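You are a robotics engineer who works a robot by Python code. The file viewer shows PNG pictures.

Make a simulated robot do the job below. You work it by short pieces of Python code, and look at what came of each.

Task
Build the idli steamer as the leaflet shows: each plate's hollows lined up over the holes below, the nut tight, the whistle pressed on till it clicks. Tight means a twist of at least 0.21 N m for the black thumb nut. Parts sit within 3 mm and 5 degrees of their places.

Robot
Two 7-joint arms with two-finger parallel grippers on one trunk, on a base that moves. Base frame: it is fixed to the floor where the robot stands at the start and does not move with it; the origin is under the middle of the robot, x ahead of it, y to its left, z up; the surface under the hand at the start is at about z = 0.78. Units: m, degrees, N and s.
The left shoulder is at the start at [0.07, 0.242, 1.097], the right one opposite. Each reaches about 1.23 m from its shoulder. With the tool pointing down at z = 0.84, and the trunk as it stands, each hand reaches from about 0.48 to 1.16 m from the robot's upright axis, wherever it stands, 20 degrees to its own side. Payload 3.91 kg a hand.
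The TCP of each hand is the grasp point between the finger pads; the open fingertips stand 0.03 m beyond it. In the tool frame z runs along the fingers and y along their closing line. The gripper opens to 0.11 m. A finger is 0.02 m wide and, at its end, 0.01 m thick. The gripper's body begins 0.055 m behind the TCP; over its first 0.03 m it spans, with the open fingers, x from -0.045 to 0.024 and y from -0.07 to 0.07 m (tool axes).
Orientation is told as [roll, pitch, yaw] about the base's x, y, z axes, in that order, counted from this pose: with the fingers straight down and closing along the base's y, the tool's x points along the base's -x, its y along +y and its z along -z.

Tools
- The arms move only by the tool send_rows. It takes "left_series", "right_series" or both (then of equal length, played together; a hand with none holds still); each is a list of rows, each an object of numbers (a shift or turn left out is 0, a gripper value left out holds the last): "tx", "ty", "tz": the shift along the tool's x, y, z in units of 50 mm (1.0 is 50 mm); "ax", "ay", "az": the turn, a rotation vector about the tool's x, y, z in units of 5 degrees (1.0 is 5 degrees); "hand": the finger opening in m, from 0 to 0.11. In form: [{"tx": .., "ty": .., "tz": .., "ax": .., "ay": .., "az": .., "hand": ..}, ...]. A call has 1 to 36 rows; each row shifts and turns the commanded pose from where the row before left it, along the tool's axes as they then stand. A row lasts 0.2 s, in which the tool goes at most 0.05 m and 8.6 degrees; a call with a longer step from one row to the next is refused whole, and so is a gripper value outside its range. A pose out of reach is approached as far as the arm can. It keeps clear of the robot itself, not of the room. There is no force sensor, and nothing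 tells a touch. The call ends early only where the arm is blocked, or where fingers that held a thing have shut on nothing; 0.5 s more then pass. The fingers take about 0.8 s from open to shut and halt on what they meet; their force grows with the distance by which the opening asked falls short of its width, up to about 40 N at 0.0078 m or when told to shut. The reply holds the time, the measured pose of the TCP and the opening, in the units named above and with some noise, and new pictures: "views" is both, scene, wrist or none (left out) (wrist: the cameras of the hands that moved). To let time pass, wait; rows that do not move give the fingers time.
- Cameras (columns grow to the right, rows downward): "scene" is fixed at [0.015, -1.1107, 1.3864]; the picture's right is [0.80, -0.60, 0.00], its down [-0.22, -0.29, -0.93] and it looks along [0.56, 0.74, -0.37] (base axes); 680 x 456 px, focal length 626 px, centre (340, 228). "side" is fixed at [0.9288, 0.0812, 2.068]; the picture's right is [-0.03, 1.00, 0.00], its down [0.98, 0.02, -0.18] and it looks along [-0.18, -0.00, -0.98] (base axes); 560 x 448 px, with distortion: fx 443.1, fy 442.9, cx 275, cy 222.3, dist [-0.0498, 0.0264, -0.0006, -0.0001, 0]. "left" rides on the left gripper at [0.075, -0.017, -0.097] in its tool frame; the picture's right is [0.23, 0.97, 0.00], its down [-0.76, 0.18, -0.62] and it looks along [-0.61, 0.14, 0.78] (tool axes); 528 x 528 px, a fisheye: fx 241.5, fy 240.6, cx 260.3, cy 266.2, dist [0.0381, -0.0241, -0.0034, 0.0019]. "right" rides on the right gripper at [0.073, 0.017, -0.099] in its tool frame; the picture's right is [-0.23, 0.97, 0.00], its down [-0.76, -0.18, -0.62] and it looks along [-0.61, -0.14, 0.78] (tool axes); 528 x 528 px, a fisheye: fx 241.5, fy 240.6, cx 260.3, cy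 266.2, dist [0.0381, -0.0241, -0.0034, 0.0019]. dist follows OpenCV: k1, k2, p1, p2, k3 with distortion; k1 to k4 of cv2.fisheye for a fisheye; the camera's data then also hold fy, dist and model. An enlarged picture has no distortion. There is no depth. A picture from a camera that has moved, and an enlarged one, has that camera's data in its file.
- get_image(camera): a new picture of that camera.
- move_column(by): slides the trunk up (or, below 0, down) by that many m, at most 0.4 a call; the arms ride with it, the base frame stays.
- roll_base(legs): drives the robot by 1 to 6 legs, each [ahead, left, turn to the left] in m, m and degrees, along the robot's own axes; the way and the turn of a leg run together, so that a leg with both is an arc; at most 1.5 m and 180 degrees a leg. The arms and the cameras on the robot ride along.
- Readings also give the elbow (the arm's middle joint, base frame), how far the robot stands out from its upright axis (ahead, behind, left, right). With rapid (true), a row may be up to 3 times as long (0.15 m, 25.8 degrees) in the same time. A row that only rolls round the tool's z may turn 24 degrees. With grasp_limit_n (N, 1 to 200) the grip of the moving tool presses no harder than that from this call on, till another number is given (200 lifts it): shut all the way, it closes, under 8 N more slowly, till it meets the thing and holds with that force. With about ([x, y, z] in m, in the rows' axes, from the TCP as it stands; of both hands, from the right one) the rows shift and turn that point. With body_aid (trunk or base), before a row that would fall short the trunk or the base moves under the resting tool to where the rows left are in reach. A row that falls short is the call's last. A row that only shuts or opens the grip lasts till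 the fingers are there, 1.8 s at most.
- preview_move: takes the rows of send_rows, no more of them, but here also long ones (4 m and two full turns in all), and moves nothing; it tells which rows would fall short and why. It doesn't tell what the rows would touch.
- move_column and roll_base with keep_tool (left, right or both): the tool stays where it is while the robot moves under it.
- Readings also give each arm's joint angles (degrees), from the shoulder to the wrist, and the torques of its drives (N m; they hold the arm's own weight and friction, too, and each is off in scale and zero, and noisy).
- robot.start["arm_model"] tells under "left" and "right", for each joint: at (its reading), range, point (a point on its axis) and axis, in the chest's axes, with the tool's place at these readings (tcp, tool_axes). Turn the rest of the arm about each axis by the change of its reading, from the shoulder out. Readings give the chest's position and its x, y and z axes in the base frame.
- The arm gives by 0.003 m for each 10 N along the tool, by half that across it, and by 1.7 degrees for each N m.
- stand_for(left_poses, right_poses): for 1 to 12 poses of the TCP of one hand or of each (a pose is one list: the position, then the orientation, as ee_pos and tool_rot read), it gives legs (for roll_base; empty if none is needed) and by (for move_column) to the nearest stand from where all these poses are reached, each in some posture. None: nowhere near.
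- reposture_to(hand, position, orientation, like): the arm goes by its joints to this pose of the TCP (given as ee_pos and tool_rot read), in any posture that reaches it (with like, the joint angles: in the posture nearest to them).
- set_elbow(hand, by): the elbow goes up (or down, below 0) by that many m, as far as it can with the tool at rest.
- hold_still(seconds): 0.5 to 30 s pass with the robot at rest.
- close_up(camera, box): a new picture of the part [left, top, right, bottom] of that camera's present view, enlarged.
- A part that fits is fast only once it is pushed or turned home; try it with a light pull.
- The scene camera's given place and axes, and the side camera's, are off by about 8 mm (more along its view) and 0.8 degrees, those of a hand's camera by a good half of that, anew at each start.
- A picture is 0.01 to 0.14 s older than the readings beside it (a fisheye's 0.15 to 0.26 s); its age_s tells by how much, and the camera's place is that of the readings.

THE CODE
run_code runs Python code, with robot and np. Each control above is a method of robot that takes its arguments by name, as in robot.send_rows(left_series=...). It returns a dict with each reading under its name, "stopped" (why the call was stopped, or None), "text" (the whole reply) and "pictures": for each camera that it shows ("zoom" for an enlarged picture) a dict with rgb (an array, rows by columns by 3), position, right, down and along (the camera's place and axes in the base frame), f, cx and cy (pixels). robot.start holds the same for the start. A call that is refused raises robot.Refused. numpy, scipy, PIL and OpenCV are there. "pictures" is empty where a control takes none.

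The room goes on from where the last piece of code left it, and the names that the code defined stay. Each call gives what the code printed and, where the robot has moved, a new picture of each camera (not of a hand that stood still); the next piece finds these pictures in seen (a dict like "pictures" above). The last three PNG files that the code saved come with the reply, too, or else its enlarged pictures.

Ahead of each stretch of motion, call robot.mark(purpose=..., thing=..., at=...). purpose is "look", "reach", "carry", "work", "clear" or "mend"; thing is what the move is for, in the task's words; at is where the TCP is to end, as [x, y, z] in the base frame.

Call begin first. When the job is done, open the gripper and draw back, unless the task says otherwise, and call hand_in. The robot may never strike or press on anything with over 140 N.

Request:
begin()

```text
The code runs in /workdir/runs/start0.
t: 0.0
left_ee_pos: [0.7314, 0.2843, 1.0808]
left_tool_rot: [0.1, 0.1, 0.0]
left_opening: 0.1101
left_joint angles: [81.3, 50.3, -58.3, 107.3, -88.3, 115.3, -124.2]
left_joint torques: [33.61, -0.31, 18.46, 1.62, 0.43, 0.01, -1.06]
left_elbow: [0.4389, 0.6399, 1.0595]
right_ee_pos: [0.6064, -0.4218, 1.1698]
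right_tool_rot: [0.1, 0.0, 0.0]
right_opening: 0.1099
right_joint angles: [-13.6, 122.7, 26.8, 115.6, -57.3, 84.9, -144.2]
right_joint torques: [30.38, 40.05, 16.1, -5.83, 0.08, -0.74, 0.75]
right_elbow: [0.1733, -0.689, 1.388]
trunk travel left (down, up): [-0.542, 0.398]
robot x, y, heading: [0.003, 0.0013, -0.1]
stands out: [0.796, 0.27, 0.735, 0.79]
chest position: [0.0087, -0.0004, 1.0956]
chest axes: [[1.0, 0.0, -0.0079], [0.0, 1.0, 0.0007], [0.0079, -0.0007, 1.0]]
at 0 s; pictures: scene, right, left, side
```

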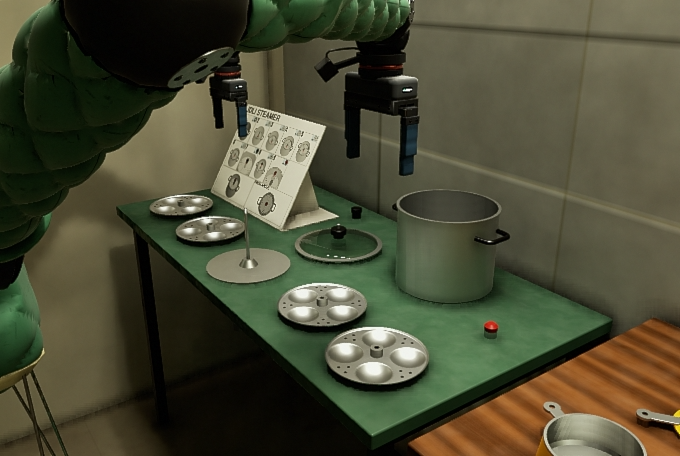

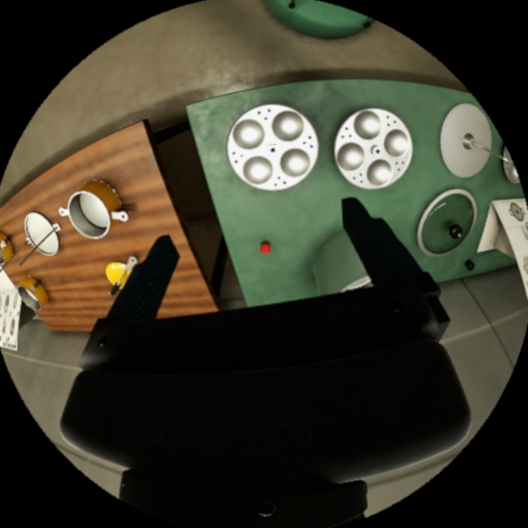

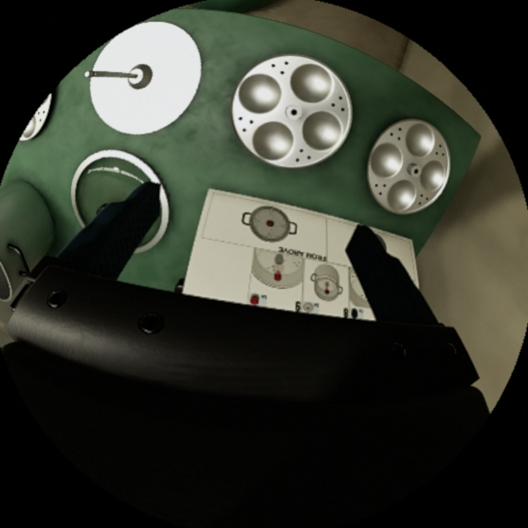

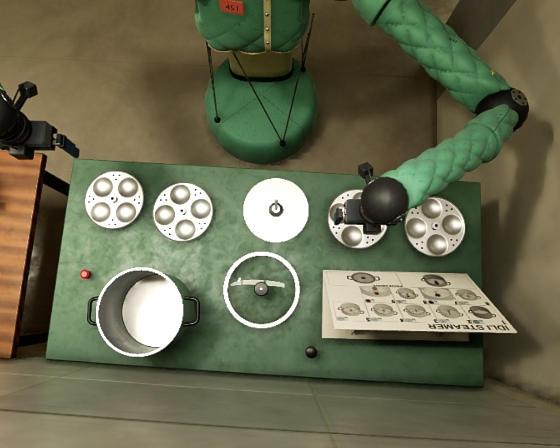

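```python
from PIL import Image
import cv2
print(robot.start.keys())
print(robot.start['arm_model'])
r=robot.close_up(camera='scene',box=[205,95,335,235])
Image.fromarray(r['pictures']['zoom']['rgb']).save('a.png')
print({k:v for k,v in r['pictures']['zoom'].items() if k!='rgb'}, r['pictures']['zoom']['rgb'].shape)
r=robot.close_up(camera='side',box=[315,260,525,345])
Image.fromarray(r['pictures']['zoom']['rgb'][::-1,::-1]).save('b.png')
print({k:v for k,v in r['pictures']['zoom'].items() if k!='rgb'}, r['pictures']['zoom']['rgb'].shape)
```

```text
dict_keys(['stopped', 'text', 't', 'left_ee_pos', 'left_tool_rot', 'left_opening', 'left_joint angles', 'left_joint torques', 'left_elbow', 'right_ee_pos', 'right_tool_rot', 'right_opening', 'right_joint angles', 'right_joint torques', 'right_elbow', 'trunk travel left (down, up)', 'robot x, y, heading', 'stands out', 'chest position', 'chest axes', 'pictures', 'arm_model'])
{'left': {'at': [81.3, 50.27, -58.28, 107.32, -88.28, 115.29, -124.18], 'range': [[-66.0, 170.0], [-23.0, 147.0], [-147.0, 147.0], [2.0, 144.0], [-164.0, 164.0], [-115.0, 115.0], [-172.0, 172.0]], 'point': [[0.0614, 0.1566, 0.0011], [0.0614, 0.2433, 0.0011], [0.164, 0.368, -0.0139], [0.4303, 0.639, -0.033], [0.5408, 0.5408, 0.0379], [0.7111, 0.2869, 0.1856], [0.7119, 0.2869, 0.1306]], 'axis': [[0.0, -1.0, 0.0007], [0.1434, 0.0007, 0.9897], [-0.6326, -0.769, 0.0922], [0.2781, -0.3367, -0.8996], [-0.5017, 0.7478, -0.4349], [0.8271, 0.5619, 0.012], [-0.0148, 0.0004, 0.9999]], 'slides': [False, False, False, False, False, False, False], 'tcp': [0.7139, 0.2868, -0.0044], 'tool_axes': [[-0.9999, -0.0001, -0.0148], [-0.0001, 1.0, -0.0004], [0.0148, -0.0004, -0.9999]]}, 'right': {'at': [-13.56, 122.69, 26.82, 115.58, -57.26, 84.94, -144.18], 'range': [[-66.0, 170.0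], [-23.0, 147.0], [-147.0, 147.0], [2.0, 144.0], [-164.0, 164.0], [-115.0, 115.0], [-172.0, 172.0]], 'point': [[0.0614, -0.1551, 0.0013], [0.0614, -0.2417, 0.0014], [0.0812, -0.3782, 0.0868], [0.163, -0.6877, 0.2924], [0.3116, -0.6188, 0.3005], [0.5862, -0.4208, 0.2745], [0.587, -0.4209, 0.2195]], 'axis': [[0.0, -1.0, 0.0007], [-0.9739, 0.0002, 0.2268], [0.1225, -0.8413, 0.5265], [-0.2691, 0.4825, 0.8335], [0.8088, 0.5831, -0.0764], [-0.5854, 0.8107, -0.0094], [0.015, -0.0008, -0.9999]], 'slides': [False, False, False, False, False, False, False], 'tcp': [0.589, -0.421, 0.0845], 'tool_axes': [[-0.9999, -0.0003, -0.015], [-0.0002, 1.0, -0.0008], [0.015, -0.0008, -0.9999]]}}
{'position': array([ 0.015 , -1.1107,  1.3864]), 'right': array([ 0.7976, -0.6032,  0.    ]), 'down': array([-0.222 , -0.2935, -0.9298]), 'along': array([ 0.5609,  0.7416, -0.368 ]), 'f': 2040.4, 'cx': 568.0, 'cy': 433.2, 'age_s': 0.091} (456, 680, 3)
{'position': array([0.9288, 0.0812, 2.068 ]), 'right': array([-0.0253,  0.9997,  0.    ]), 'down': array([ 0.9838,  0.0249, -0.1776]), 'along': array([-0.1776, -0.0045, -0.9841]), 'f': 1158.7, 'cx': -104.8, 'cy': 9.9, 'age_s': 0.104} (445, 560, 3)
at 0 s; pictures: a.png, b.png
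```

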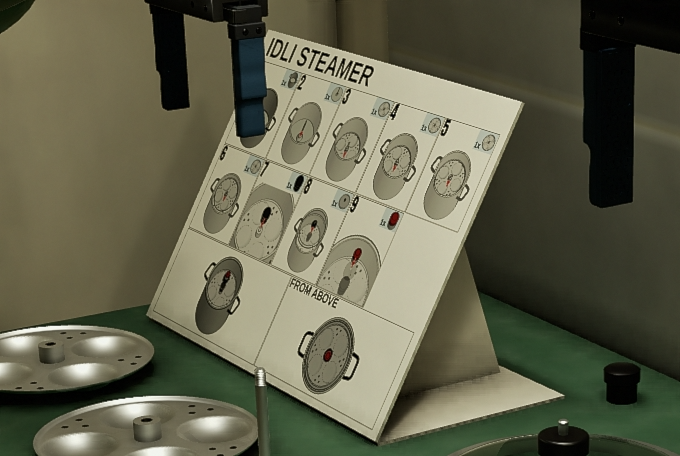

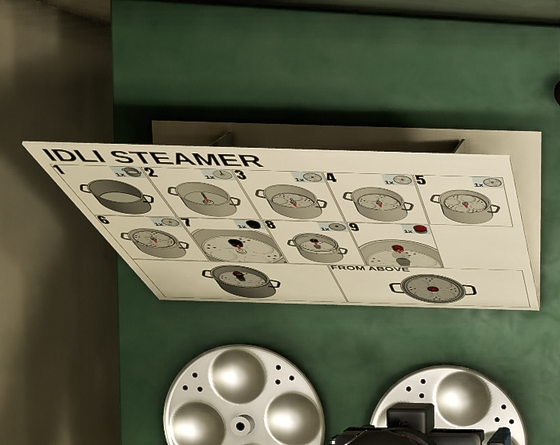

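```python
def cam(p): return {k:v for k,v in p.items() if k!='rgb'}
def Rc(p): return np.array([p['right'],p['down'],p['along']],float)
def mosaic(camera,box,scale=6,tile=None):
    base=robot.start['pictures'][camera]
    H,W=base['rgb'].shape[:2]
    tw,th=W/scale,H/scale
    F=base['f']*scale
    cx=(base['cx']-box[0])*scale; cy=(base['cy']-box[1])*scale
    ow,oh=int((box[2]-box[0])*scale),int((box[3]-box[1])*scale)
    acc=np.zeros((oh,ow,3),np.float32); wt=np.zeros((oh,ow),np.float32)
    nx=max(1,int(np.ceil((box[2]-box[0]-tw)/(tw*0.85)))+1); ny=max(1,int(np.ceil((box[3]-box[1]-th)/(th*0.85)))+1)
    for x in np.linspace(box[0],box[2]-tw,nx):
        for y in np.linspace(box[1],box[3]-th,ny):
            z=robot.close_up(camera=camera,box=[int(x),int(y),int(x+tw),int(y+th)])['pictures']['zoom']
            s=F/z['f']
            M=np.array([[s,0,cx-s*z['cx']],[0,s,cy-s*z['cy']]])
            a=cv2.warpAffine(z['rgb'].astype(np.float32),M,(ow,oh),flags=cv2.INTER_CUBIC,borderMode=cv2.BORDER_REPLICATE)
            m=np.zeros(z['rgb'].shape[:2],np.float32); m[2:-2,2:-2]=1
            w=cv2.warpAffine(m,M,(ow,oh))
            acc+=a*w[...,None]; wt+=w
    out=dict(cam(z)); out.update(f=F,cx=cx,cy=cy,rgb=np.clip(acc/np.maximum(wt,1e-6)[...,None],0,255).astype(np.uint8))
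    return out
for k,p in robot.start['pictures'].items(): print(k,cam(p))
L=mosaic('scene',[205,95,335,235])
Image.fromarray(L['rgb']).save('a.png')
print(cam(L))
```

```text
scene {'position': array([ 0.015 , -1.1107,  1.3864]), 'right': array([ 0.7976, -0.6032,  0.    ]), 'down': array([-0.222 , -0.2935, -0.9298]), 'along': array([ 0.5609,  0.7416, -0.368 ]), 'f': 626.4, 'cx': 340.0, 'cy': 228.0, 'age_s': 0.091}
right {'position': array([ 0.5335, -0.4047,  1.2685]), 'right': array([2.277e-01, 9.737e-01, 1.000e-04]), 'down': array([ 0.7622, -0.1782,  0.6223]), 'along': array([ 0.606 , -0.1416, -0.7828]), 'f': 241.5, 'cx': 260.3, 'cy': 266.2, 'fy': 240.6, 'dist': array([ 0.0381, -0.0241, -0.0034,  0.0019]), 'model': 'fisheye', 'age_s': 0.244}
left {'position': array([0.6557, 0.2672, 1.1783]), 'right': array([-2.266e-01,  9.740e-01,  6.000e-04]), 'down': array([0.7622, 0.1768, 0.6227]), 'along': array([ 0.6064,  0.1416, -0.7824]), 'f': 241.5, 'cx': 260.3, 'cy': 266.2, 'fy': 240.6, 'dist': array([ 0.0381, -0.0241, -0.0034,  0.0019]), 'model': 'fisheye', 'age_s': 0.211}
side {'position': array([0.9288, 0.0812, 2.068 ]), 'right': array([-0.0253,  0.9997,  0.    ]), 'down': array([ 0.9838,  0.0249, -0.1776]), 'along': array([-0.1776, -0.0045, -0.9841]), 'f': 443.1, 'cx': 275.0, 'cy': 222.3, 'fy': 442.9, 'dist': array([-0.0498,  0.0264, -0.0006, -0.0001,  0.    ]), 'model': 'radial', 'age_s': 0.104}
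{'position': array([ 0.015 , -1.1107,  1.3864]), 'right': array([ 0.7976, -0.6032,  0.    ]), 'down': array([-0.222 , -0.2935, -0.9298]), 'along': array([ 0.5609,  0.7416, -0.368 ]), 'f': 3758.3999999999996, 'cx': 810.0, 'cy': 798.0, 'age_s': 0.091}
at 0 s; pictures: a.png
```

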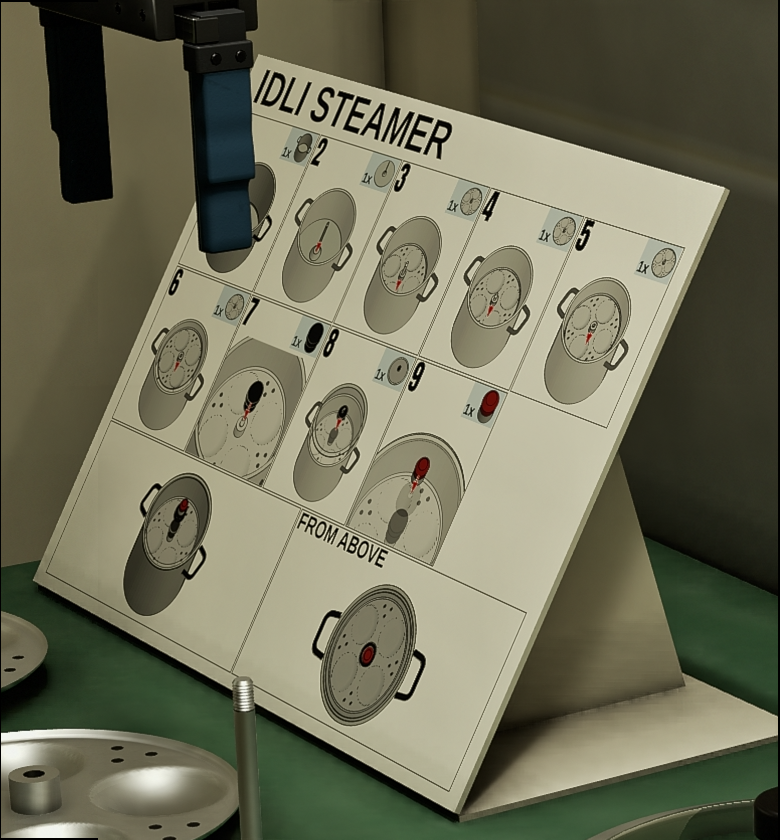

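```python
src=np.float32([[258,55],[725,189],[456,812],[33,581]])
dst=np.float32([[0,0],[1800,0],[1800,1300],[0,1300]])
Hh=cv2.getPerspectiveTransform(src,dst)
leaf=cv2.warpPerspective(L['rgb'],Hh,(1800,1300),flags=cv2.INTER_CUBIC)
Image.fromarray(leaf).save('a.png')
S0=mosaic('side',[60,150,530,385])
Image.fromarray(S0['rgb'][:,:1600]).save('b.png')
C0=mosaic('scene',[140,180,520,400])
Image.fromarray(C0['rgb']).save('c.png')
```

```text
at 0 s; pictures: a.png, b.png
```

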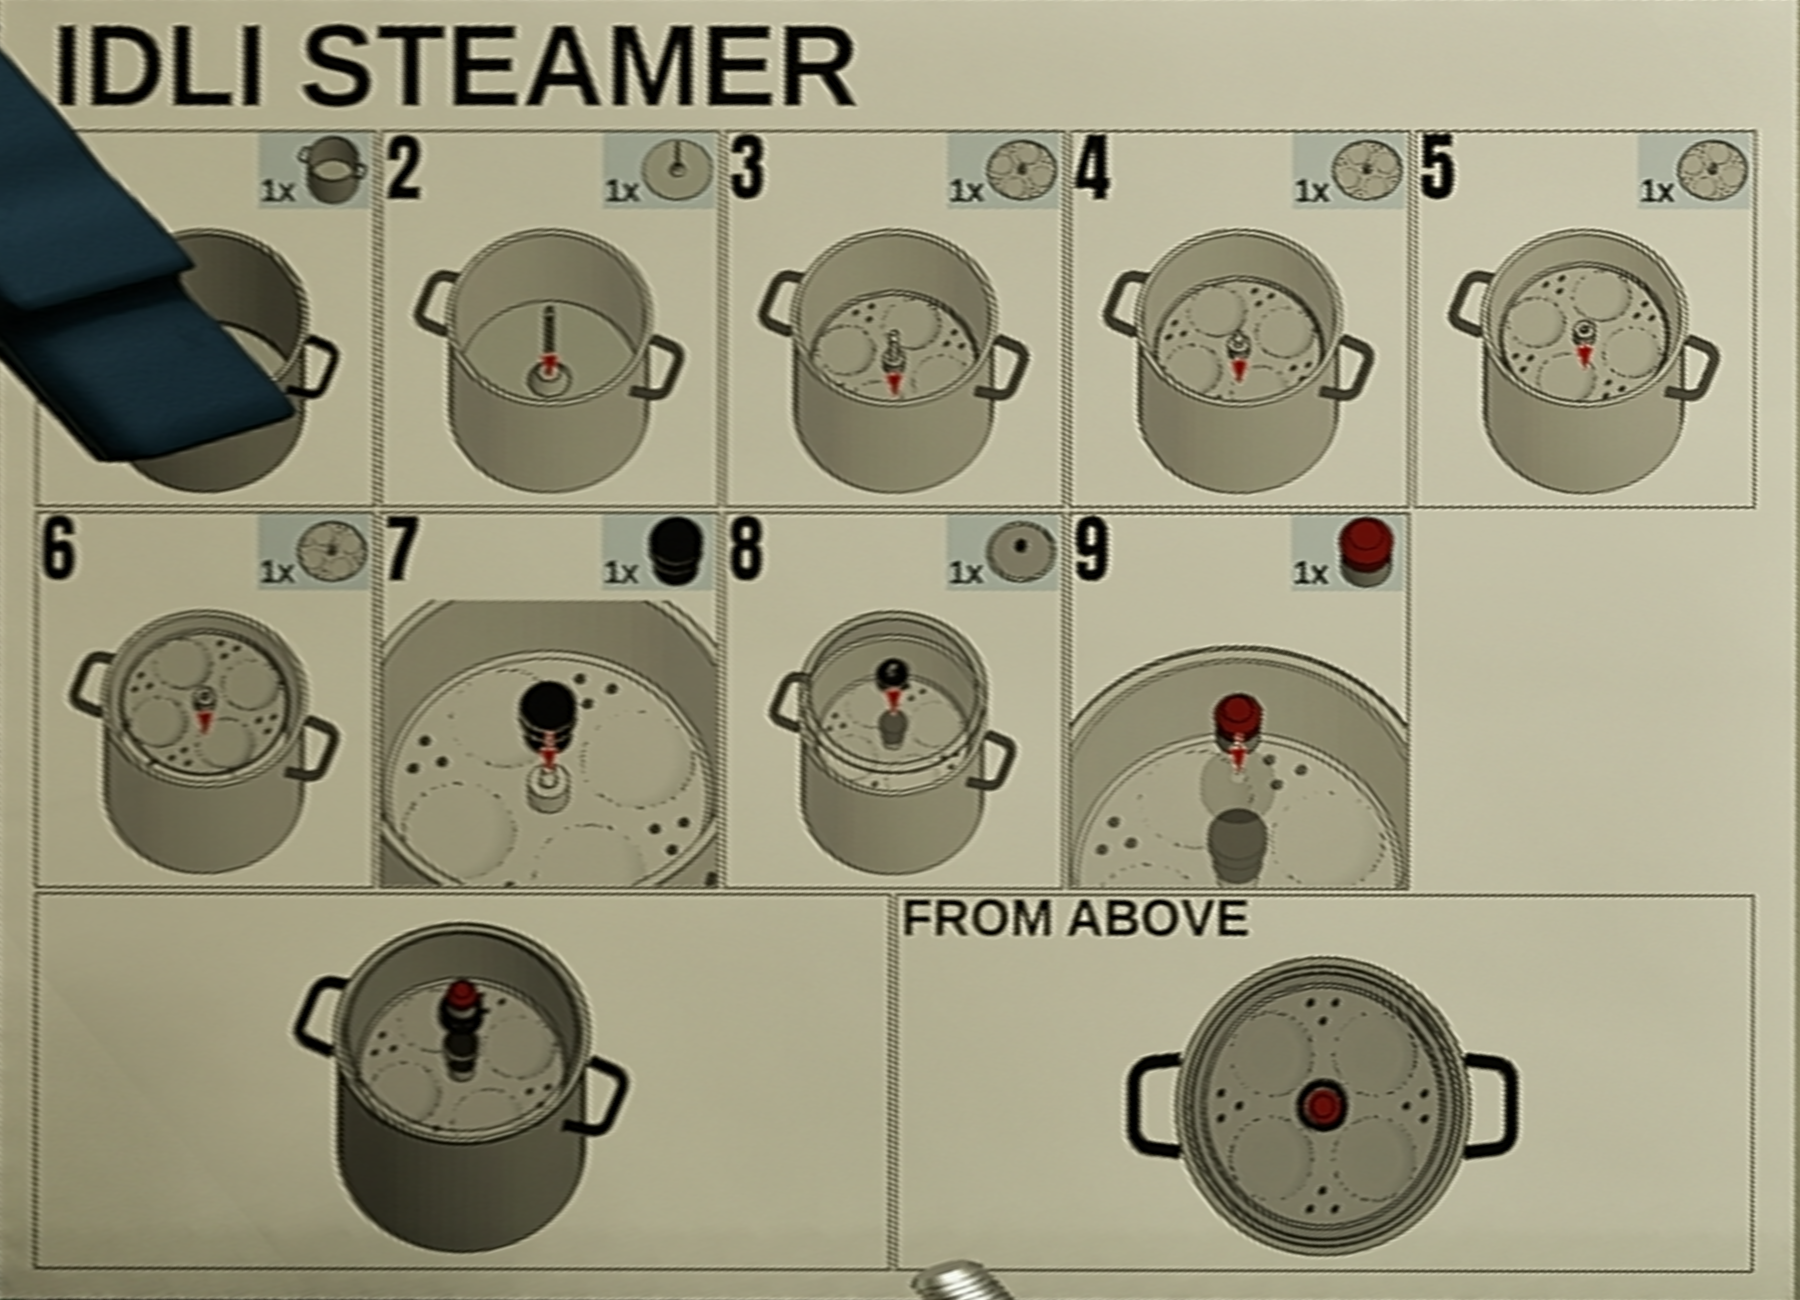

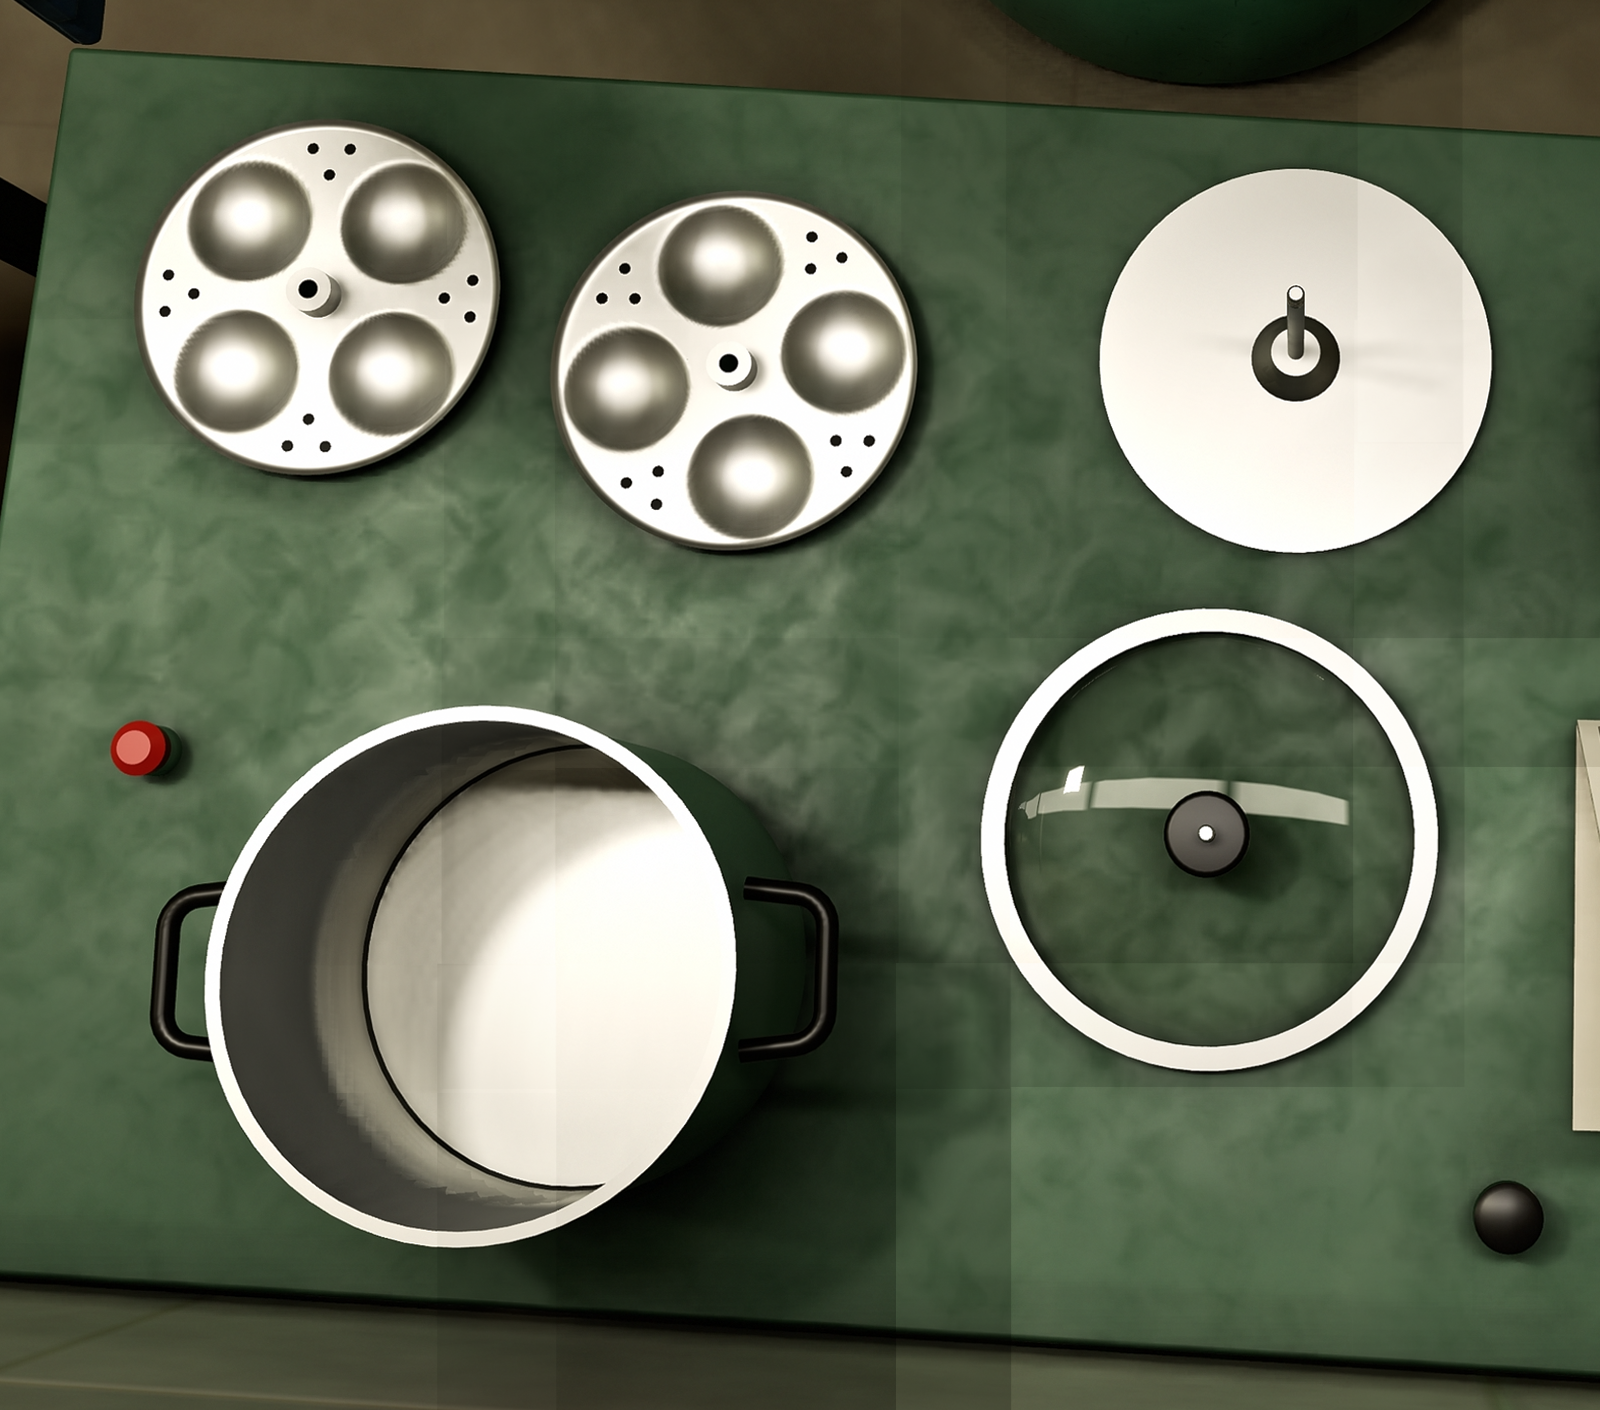

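View /workdir/runs/start0/c.png

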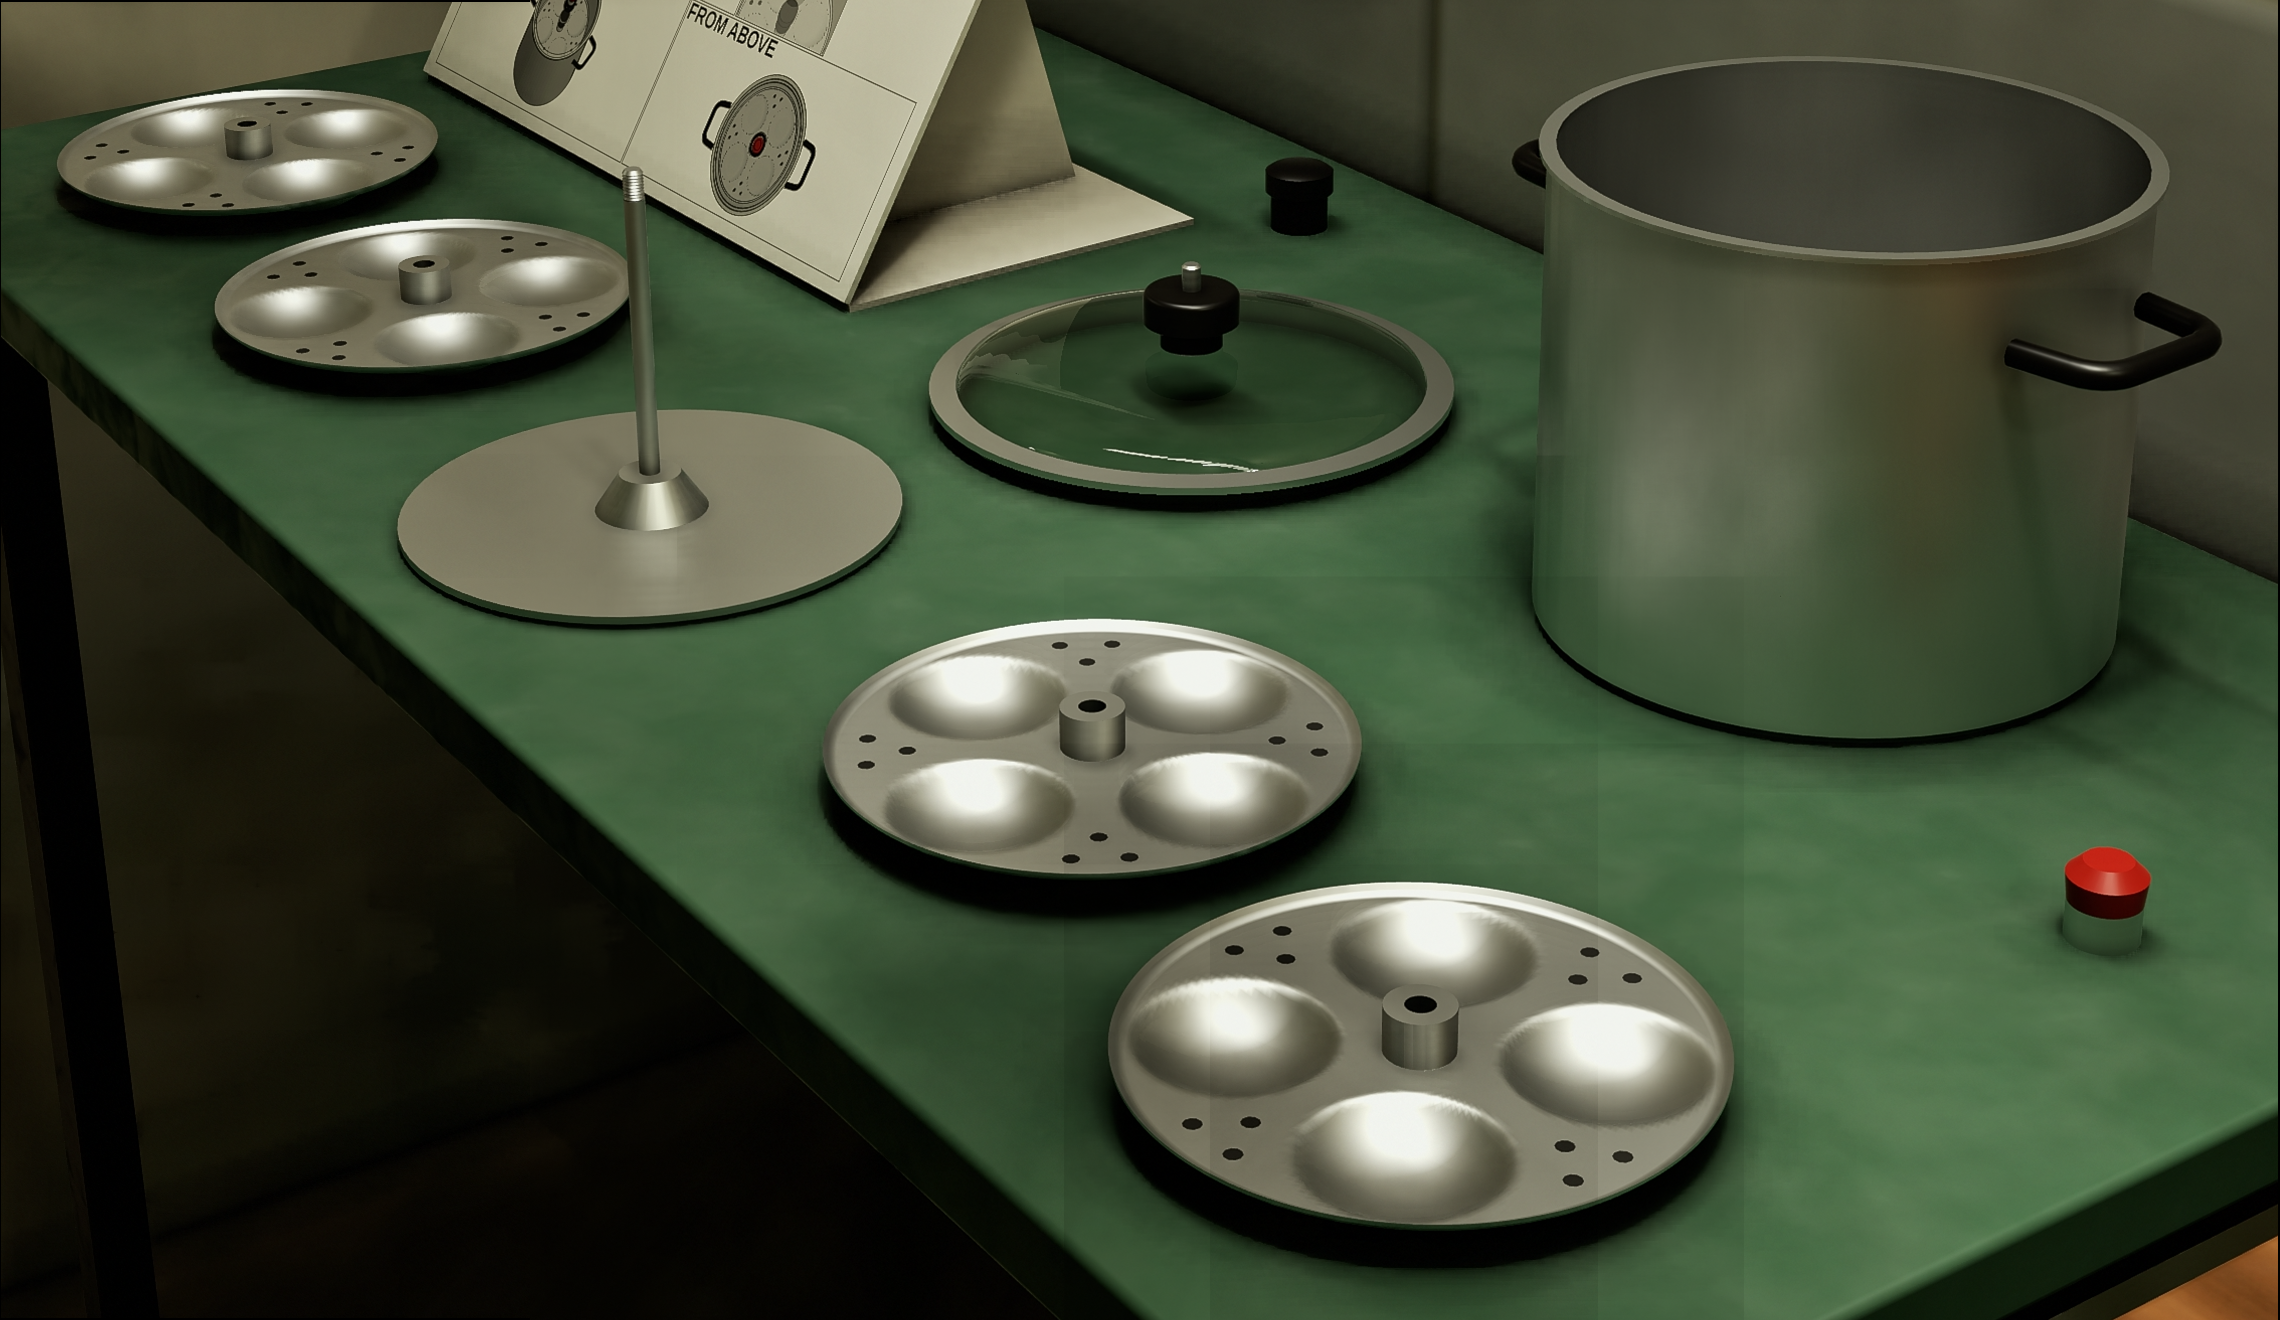

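```python
from scipy.spatial.transform import Rotation as Rot
from scipy.optimize import least_squares
np.set_printoptions(precision=4,suppress=True,linewidth=150)
def ray(p,uv):
    d=Rc(p).T@np.array([(uv[0]-p['cx'])/p['f'],(uv[1]-p['cy'])/p['f'],1.0]); return np.array(p['position']),d/np.linalg.norm(d)
def tri(rays):
    A=np.zeros((3,3));b=np.zeros(3)
    for o,d in rays:
        M=np.eye(3)-np.outer(d,d);A+=M;b+=M@o
    X=np.linalg.solve(A,b)
    return X,[float(np.linalg.norm(np.cross(X-o,d))) for o,d in rays]
pts={'hubA':((308,289),(1420,1004)),'hubB':((729,363),(1092,706)),'rodtop':((1296,293),(632,169)),'conetop':((1296,352),(650,472)),
'lidpin':((1206,833),(1191,265)),'whistle':((133,747),(2108,859)),'nut':((1510,1217),(1300,165)),'holeA':((329,175),(1250,1122)),'potrim':((477,975),(1853,155)),'disc':((1296,360),(652,510))}
for k,(a,b) in pts.items(): print(k,*tri([ray(S0,a),ray(C0,b)]))
z=robot.close_up(camera='right',box=[215,85,425,215])['pictures']['zoom'];print(cam(z),z['rgb'].shape)
Image.fromarray(z['rgb']).save('a.png')
z=robot.close_up(camera='left',box=[220,40,370,190])['pictures']['zoom'];print(cam(z),z['rgb'].shape)
Image.fromarray(z['rgb']).save('b.png')
G=mosaic('scene',[300,20,440,185]);Image.fromarray((255*(G['rgb']/255.)**0.6).astype(np.uint8)).save('c.png')
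```

```text
hubA [ 0.6345 -0.406   0.7933] [0.0053359230127066415, 0.005335923012706761]
hubB [ 0.6662 -0.1976  0.7917] [0.004843371159882383, 0.0048433711598823564]
rodtop [0.6515 0.079  0.9065] [0.003973103320645909, 0.0039731033206459685]
conetop [0.6519 0.0794 0.7811] [0.004062534172693951, 0.004062534172694117]
lidpin [0.8894 0.0441 0.8233] [0.004508606143203014, 0.004508606143202946]
whistle [ 0.8609 -0.4692  0.7919] [0.00518754542248876, 0.0051875454224886335]
nut [1.0618 0.1891 0.7886] [0.0037055395075224866, 0.003705539507522555]
holeA [ 0.5721 -0.4066  0.7786] [0.0054932868175202295, 0.005493286817520081]
potrim [ 0.9592 -0.2525  0.9415] [0.004365119462593783, 0.004365119462593924]
disc [0.6522 0.0796 0.7647] [0.00435913914138804, 0.004359139141387742]
{'position': array([ 0.5335, -0.4047,  1.2685]), 'right': array([0.2277, 0.9737, 0.0001]), 'down': array([ 0.7622, -0.1782,  0.6223]), 'along': array([ 0.606 , -0.1416, -0.7828]), 'f': 410.5, 'cx': 95.3, 'cy': 547.4, 'age_s': 0.244} (528, 528, 3)
{'position': array([0.6557, 0.2672, 1.1783]), 'right': array([-0.2266,  0.974 ,  0.0006]), 'down': array([0.7622, 0.1768, 0.6227]), 'along': array([ 0.6064,  0.1416, -0.7824]), 'f': 448.1, 'cx': 154.6, 'cy': 675.1, 'age_s': 0.211} (528, 528, 3)
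at 0 s; pictures: a.png, b.png, c.png
```

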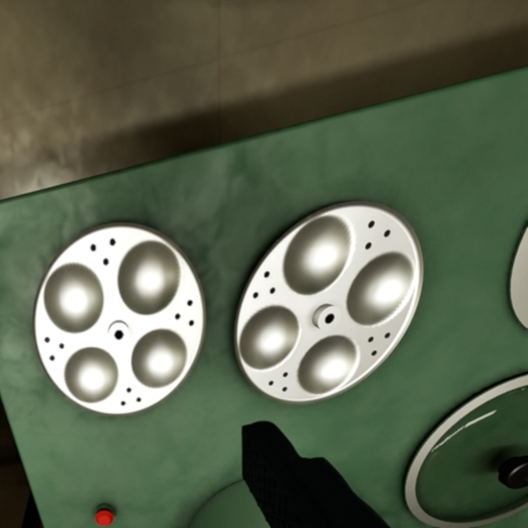

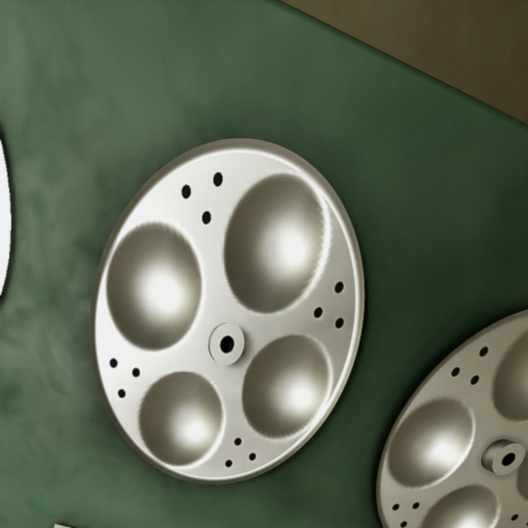

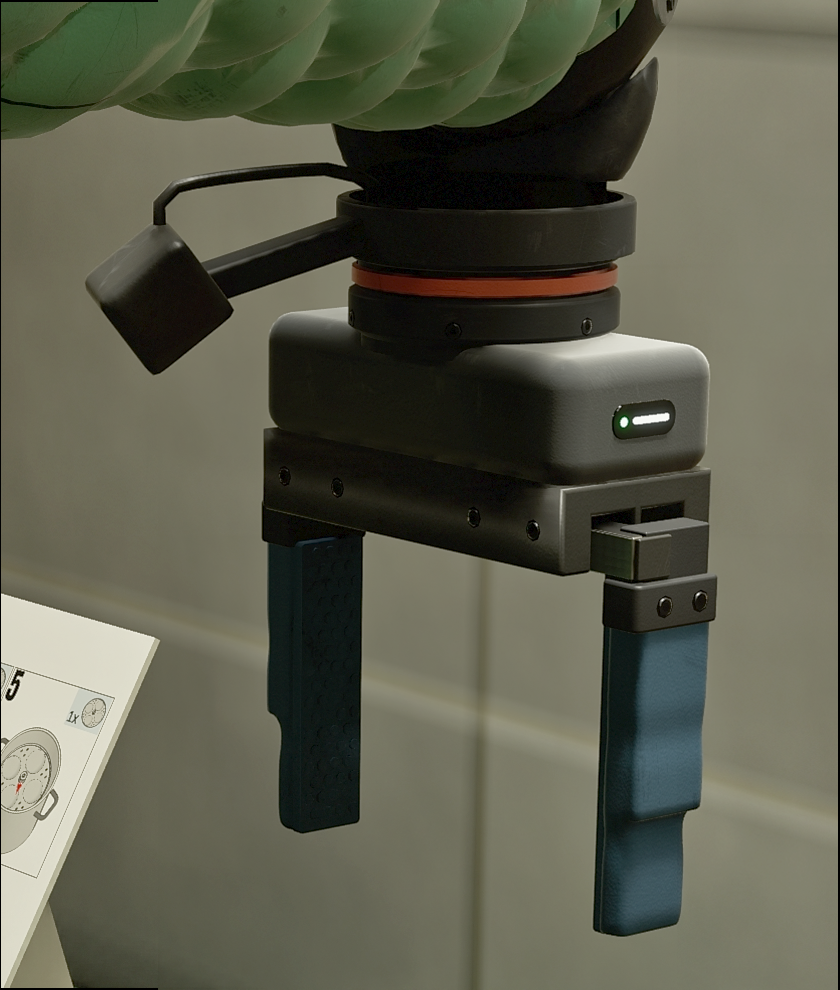

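```python
for i in range(5):
    r=robot.get_image(camera='right')
    p=r['pictures']['right']
    print(list(r.keys()) if i==0 else '',p['position'],p['right'],p['along'])
print(r['text'])
r=robot.preview_move(left_series=[{'tx':-(0.959-0.7314)/0.05,'ty':(-0.2525-0.2843)/0.05,'tz':0},{'tz':0.2/0.05}])
print(r)
print(robot.stand_for(left_poses=[[0.959,-0.2525,0.87,0,0,0],[0.959,-0.2525,1.13,0,0,0]]))
print([m for m in dir(robot) if not m.startswith('_')])
```

```text
['stopped', 'text', 'taken', 'pictures'] [ 0.5335 -0.4047  1.2685] [0.2277 0.9737 0.0001] [ 0.606  -0.1416 -0.7828]
 [ 0.5335 -0.4047  1.2685] [0.2277 0.9737 0.0001] [ 0.606  -0.1416 -0.7828]
 [ 0.5335 -0.4047  1.2685] [0.2277 0.9737 0.0001] [ 0.606  -0.1416 -0.7828]
 [ 0.5335 -0.4047  1.2685] [0.2277 0.9737 0.0001] [ 0.606  -0.1416 -0.7828]
 [ 0.5335 -0.4047  1.2685] [0.2277 0.9737 0.0001] [ 0.606  -0.1416 -0.7828]
taken
{'stopped': None, 'text': 'every row is in reach', 'every row is in reach': '', 'pictures': {}}
{'stopped': None, 'text': 'legs: [[0.225, -0.075, 0.0]]\nby: 0.0', 'legs': [[0.225, -0.075, 0.0]], 'by': 0.0, 'pictures': {}}
['Refused', 'start']
at 0 s; pictures: scene, side
```

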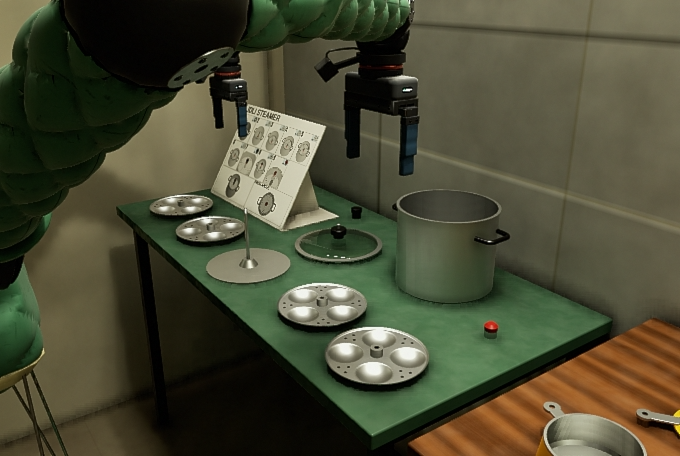

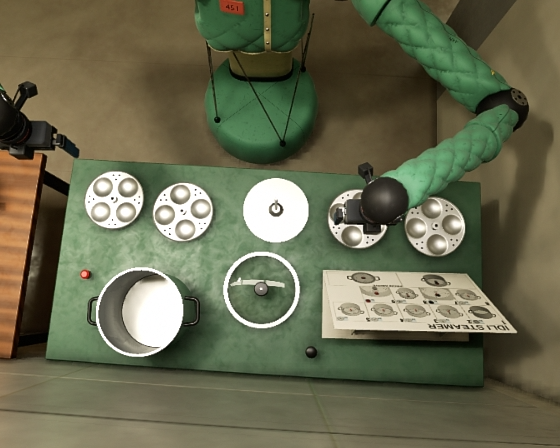

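```python
lib=r'''
import numpy as np, cv2
from PIL import Image
from scipy.spatial.transform import Rotation as Rot
from scipy.optimize import least_squares
def corr(name,p,D=None):
    d=(D or DEL)[name]; R=Rc(p)
    u,_,vt=np.linalg.svd(R); R=u@vt
    return np.array(p['position'])+R.T@d[:3], Rot.from_rotvec(d[3:6]).as_matrix().T@R
def proj(name,p,X,D=None):
    o,R=corr(name,p,D); q=(np.atleast_2d(X)-o)@R.T
    m=p.get('model')
    if m=='fisheye':
        r=np.hypot(q[:,0],q[:,1]); th=np.arctan2(r,q[:,2]); k=p['dist']
        td=th*(1+k[0]*th**2+k[1]*th**4+k[2]*th**6+k[3]*th**8); n=q[:,:2]*(td/np.maximum(r,1e-9))[:,None]
    else:
        n=q[:,:2]/q[:,2:]
        if m=='radial':
            r2=(n**2).sum(1);k=p['dist'];n=n*(1+k[0]*r2+k[1]*r2**2)[:,None]
    return n*[p['f'],p.get('fy',p['f'])]+[p['cx']-.5,p['cy']-.5]
def cray(name,p,uv):
    o,R=corr(name,p); d=R.T@np.array([(uv[0]+.5-p['cx'])/p['f'],(uv[1]+.5-p['cy'])/p['f'],1]); return o,d/np.linalg.norm(d)
def onz(name,p,uv,z):
    o,d=cray(name,p,uv); return o+d*(z-o[2])/d[2]
def zoom(name,X,rad,minpx=24):
    p=robot.get_image(camera=name)['pictures'][name]; H,W=p['rgb'].shape[:2]
    X=np.array(X,float); o,_=corr(name,p); uv=proj(name,p,X)[0]
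    h=max(minpx,p['f']*np.arctan(rad/np.linalg.norm(X-o))*1.1)
    box=[int(max(0,uv[0]-h)),int(max(0,uv[1]-h)),int(min(W,uv[0]+h)),int(min(H,uv[1]+h))]
    z=robot.close_up(camera=name,box=box)['pictures']['zoom']; z['name']=name; return z
def holes(c,g):
    out=[]
    for k in range(4):
        a=c[2]+k*np.pi/2; e=np.array([np.cos(a),np.sin(a)]); n=np.array([-e[1],e[0]])
        for r,w in((g[0],0),(g[1],g[2]),(g[1],-g[2])): out.append([*(np.array(c[:2])+r*e+w*n),g[3]])
    return np.array(out)
def blobs(z,rpx):
    g=cv2.cvtColor(z['rgb'],cv2.COLOR_RGB2GRAY).astype(np.float32)
    k=int(rpx*3.5)|1; k=max(k,7)
    bg=cv2.morphologyEx(g,cv2.MORPH_CLOSE,cv2.getStructuringElement(cv2.MORPH_ELLIPSE,(k,k)))
    d=1-g/np.maximum(bg,1); m=((d>0.45)&(bg>45)).astype(np.uint8)
    n,lab,st,ce=cv2.connectedComponentsWithStats(m); out=[]
    for i in range(1,n):
        a=st[i,4]
        if a<0.15*np.pi*rpx**2 or a>3*np.pi*rpx**2 or a<0.45*st[i,2]*st[i,3]: continue
        mm=cv2.dilate((lab==i).astype(np.uint8),np.ones((3,3),np.uint8))>0
        yy,xx=np.nonzero(mm); w=np.clip(d[mm]-0.2,0,0.45); out.append([(xx*w).sum()/w.sum(),(yy*w).sum()/w.sum()])
    return np.array(out).reshape(-1,2)
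def match(z,Xs,search=0.03):
    name=z['name']; uv=proj(name,z,Xs); c=Xs.mean(0)
    sc=max(np.linalg.norm(proj(name,z,c+e)-proj(name,z,c)) for e in([.001,0,0],[0,.001,0],[.0007,.0007,0],[.0007,-.0007,0]))
    B=blobs(z,2.8*sc)
    if len(B)<2: return []
    best=(0,None)
    for u in uv:
        for b in B:
            s=b-u
            if np.linalg.norm(s)>search*1000*sc: continue
            dd=np.linalg.norm((uv+s)[:,None]-B[None],axis=2).min(1)
            v=np.exp(-(dd/(2.5*sc))**2).sum()
            if v>best[0]: best=(v,s)
    if best[1] is None: return []
    dd=np.linalg.norm((uv+best[1])[:,None]-B[None],axis=2)
    return [(i,B[dd[i].argmin()]) for i in range(len(uv)) if dd[i].min()<3*sc]
def addobs(z,pid,uv,sig=None):
    d=np.array([(uv[0]+.5-z['cx'])/z['f'],(uv[1]+.5-z['cy'])/z['f'],1]); d/=np.linalg.norm(d)
    if sig is None: sig={'scene':2e-4,'side':2.5e-4}.get(z['name'],1e-3)
    OBS.append(dict(name=z['name'],p=cam(z),pid=pid,d=d,sig=sig))
def plate_pts(k,P=None):
    P=P or PAR; c=P['pl'+k]; g=P['g']
    zz=g[3] if len(c)==3 else c[3]
    return np.vstack([holes(c,[g[0],g[1],g[2],zz]),[c[0],c[1],zz+g[4]]])
def obs_plate(name,k,search=0.03):
    Xs=plate_pts(k); z=zoom(name,Xs[:12].mean(0),0.095)
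    m=match(z,Xs[:12],search)
    if len(m)>=3:
        for i,b in m: addobs(z,(k,i),b)
    return z,m
def ba(verbose=True):
    global PAR,DEL
    keys=list(PAR); dk=list(DEL)
    x0=np.concatenate([DEL[k] for k in dk]+[PAR[k] for k in keys])
    def un(x):
        D={k:x[6*i:6*i+6] for i,k in enumerate(dk)}; P={}; j=6*len(dk)
        for k in keys: P[k]=x[j:j+len(PAR[k])]; j+=len(PAR[k])
        return D,P
    grp={}
    for o in OBS: grp.setdefault((o['name'],tuple(o['p']['position']),tuple(o['p']['right'])),[]).append(o)
    def res(x,split=False):
        D,P=un(x); out=[]; pp={k[2:]:plate_pts(k[2:],P) for k in keys if k.startswith('pl')}
        for gk,os_ in grp.items():
            o0,R=corr(gk[0],os_[0]['p'],D)
            X=np.array([pp[o['pid'][0]][o['pid'][1]] if isinstance(o['pid'],tuple) else (o['pid'](P) if callable(o['pid']) else P[o['pid']]) for o in os_])
            q=(X-o0)@R.T; q/=np.linalg.norm(q,axis=1)[:,None]
            out.append(((q-np.array([o['d'] for o in os_]))/np.array([o['sig'] for o in os_])[:,None]).ravel())
        if split: return out
        for k in dk:
            s=1 if k in('scene','side') else 0.55
            out.append(D[k]/(s*np.array([.006,.006,.01,.01,.01,.01])))
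        out.append((x[6*len(dk):]-x0[6*len(dk):])/0.2)
        for f in EXTRA: out.append(np.atleast_1d(f(P,D)))
        return np.concatenate(out)
    s=least_squares(res,x0,loss='soft_l1',f_scale=2.0,x_scale=1e-3)
    DEL,PAR=un(s.x); C=np.linalg.inv(s.jac.T@s.jac); sd,sp=un(np.sqrt(np.diag(C)))
    if verbose:
        print('rms',[(gk[0][:2],len(grp[gk]),round(float(np.sqrt((r**2).mean()*1.5)),2)) for gk,r in zip(grp,res(s.x,True))])
        for k in dk: print(k,(DEL[k]*1000).round(1),'+-',(sd[k]*1000).round(1))
        for k in keys:
            if verbose is True or k in verbose: print(k,PAR[k],'+-',(sp[k]*1000).round(1))
def draw(z,uvs,col=(255,0,255),r=2,img=None):
    im=z['rgb'].copy() if img is None else img
    for u in uvs: cv2.circle(im,(int(round(u[0]*16)),int(round(u[1]*16))),int(r*16),col,1,cv2.LINE_AA,4)
    return im
def tile(ims,fn,cols=3):
    h=max(i.shape[0] for i in ims); w=max(i.shape[1] for i in ims); cols=min(cols,len(ims)); rows=(len(ims)+cols-1)//cols
    o=np.zeros((rows*h,cols*w,3),np.uint8)
    for k,i in enumerate(ims): o[k//cols*h:k//cols*h+i.shape[0],k%cols*w:k%cols*w+i.shape[1]]=i
    Image.fromarray(o).save(fn)
def gam(im,g=0.55): return (255*(im/255.)**g).astype(np.uint8)
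def circ(c,r,n=48):
    a=np.linspace(0,2*np.pi,n,endpoint=False); return np.c_[c[0]+r*np.cos(a),c[1]+r*np.sin(a),np.full(n,c[2])]
'''
exec(lib)
DEL={k:np.zeros(6) for k in('scene','side','left','right')}; OBS=[]; EXTRA=[]
S0['name']='side';C0['name']='scene'
def ang(v): return np.arctan2(v[1],v[0])
zA=0.7786
a=[onz('side',S0,u,zA) for u in[(329,175),(308,419),(313,148),(350,149)]]
cA=(a[0]+a[1])/2; print(np.linalg.norm(a[0]-cA),np.linalg.norm((a[2]+a[3])/2-cA),np.linalg.norm(a[2]-a[3])/2)
b=[onz('side',S0,u,zA) for u in[(810,269),(658,471)]]
c=[onz('scene',C0,u,zA) for u in[(507,251),(340,343)]]
d=[onz('scene',C0,u,zA) for u in[(282,112),(216,196)]]
PAR={'g':np.array([np.linalg.norm(a[0]-cA),np.linalg.norm((a[2]+a[3])/2-cA),np.linalg.norm(a[2]-a[3])/2,zA,0.015])}
for k,q in zip('ABCD',(a,b,c,d)): PAR['pl'+k]=np.array([*((q[0]+q[1])/2)[:2],ang(q[0]-q[1])%(np.pi/2)])
print(PAR)
ims=[]
for name,ks in(('scene','ABCD'),('side','ABD'),('right','AB'),('left','CD')):
    for k in ks:
        z,m=obs_plate(name,k,0.05); print(name,k,len(m)); ims.append(cv2.resize(draw(z,[b for i,b in m],r=8),None,fx=.6,fy=.6))
tile(ims,'a.png',4)
ba()
```

```text
0.06225902821201141 0.07603793687649292 0.009317424080419927
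{'g': array([0.0623, 0.076 , 0.0093, 0.7786, 0.015 ]), 'plA': array([ 0.639 , -0.4093,  0.0063]), 'plB': array([ 0.6709, -0.2001,  0.9852]), 'plC': array([0.6659, 0.3104, 0.4755]), 'plD': array([0.6822, 0.5321, 0.8952])}
scene A 12
scene B 12
scene C 12
scene D 12
side A 12
side B 12
side D 11
right A 5
right B 6
left C 3
left D 6
rms [('sc', 48, 0.1), ('si', 35, 0.15), ('ri', 11, 0.12), ('le', 9, 0.16)]
scene [-1.4 -1.   0.7  9.2 -1.1  0.2] +- [4.1 3.6 6.2 0.6 2.7 1.3]
side [ 2.1 -8.6  1.4  4.9 -0.9  2.7] +- [3.1 4.9 5.1 3.1 1.3 2.9]
left [-0.7  1.3 11.2 -2.3 -1.   0.4] +- [2.8 2.7 4.6 5.2 4.4 3.4]
right [-1.   0.4 -2.5 -0.8  0.3 -5.8] +- [2.7 2.6 3.8 4.6 4.2 3.1]
g [0.0618 0.0751 0.0092 0.7936 0.015 ] +- [  0.3   0.4   0.1   4.4 200. ]
plA [ 0.6256 -0.4037  0.0048] +- [3.2 2.8 3.1]
plB [ 0.6578 -0.1967  0.9823] +- [3.2 2.4 3.1]
plC [0.6672 0.3176 0.4942] +- [3.8 3.3 3.5]
plD [0.6853 0.5447 0.9005] +- [4.2 4.2 3.1]
at 0 s; pictures: a.png
```

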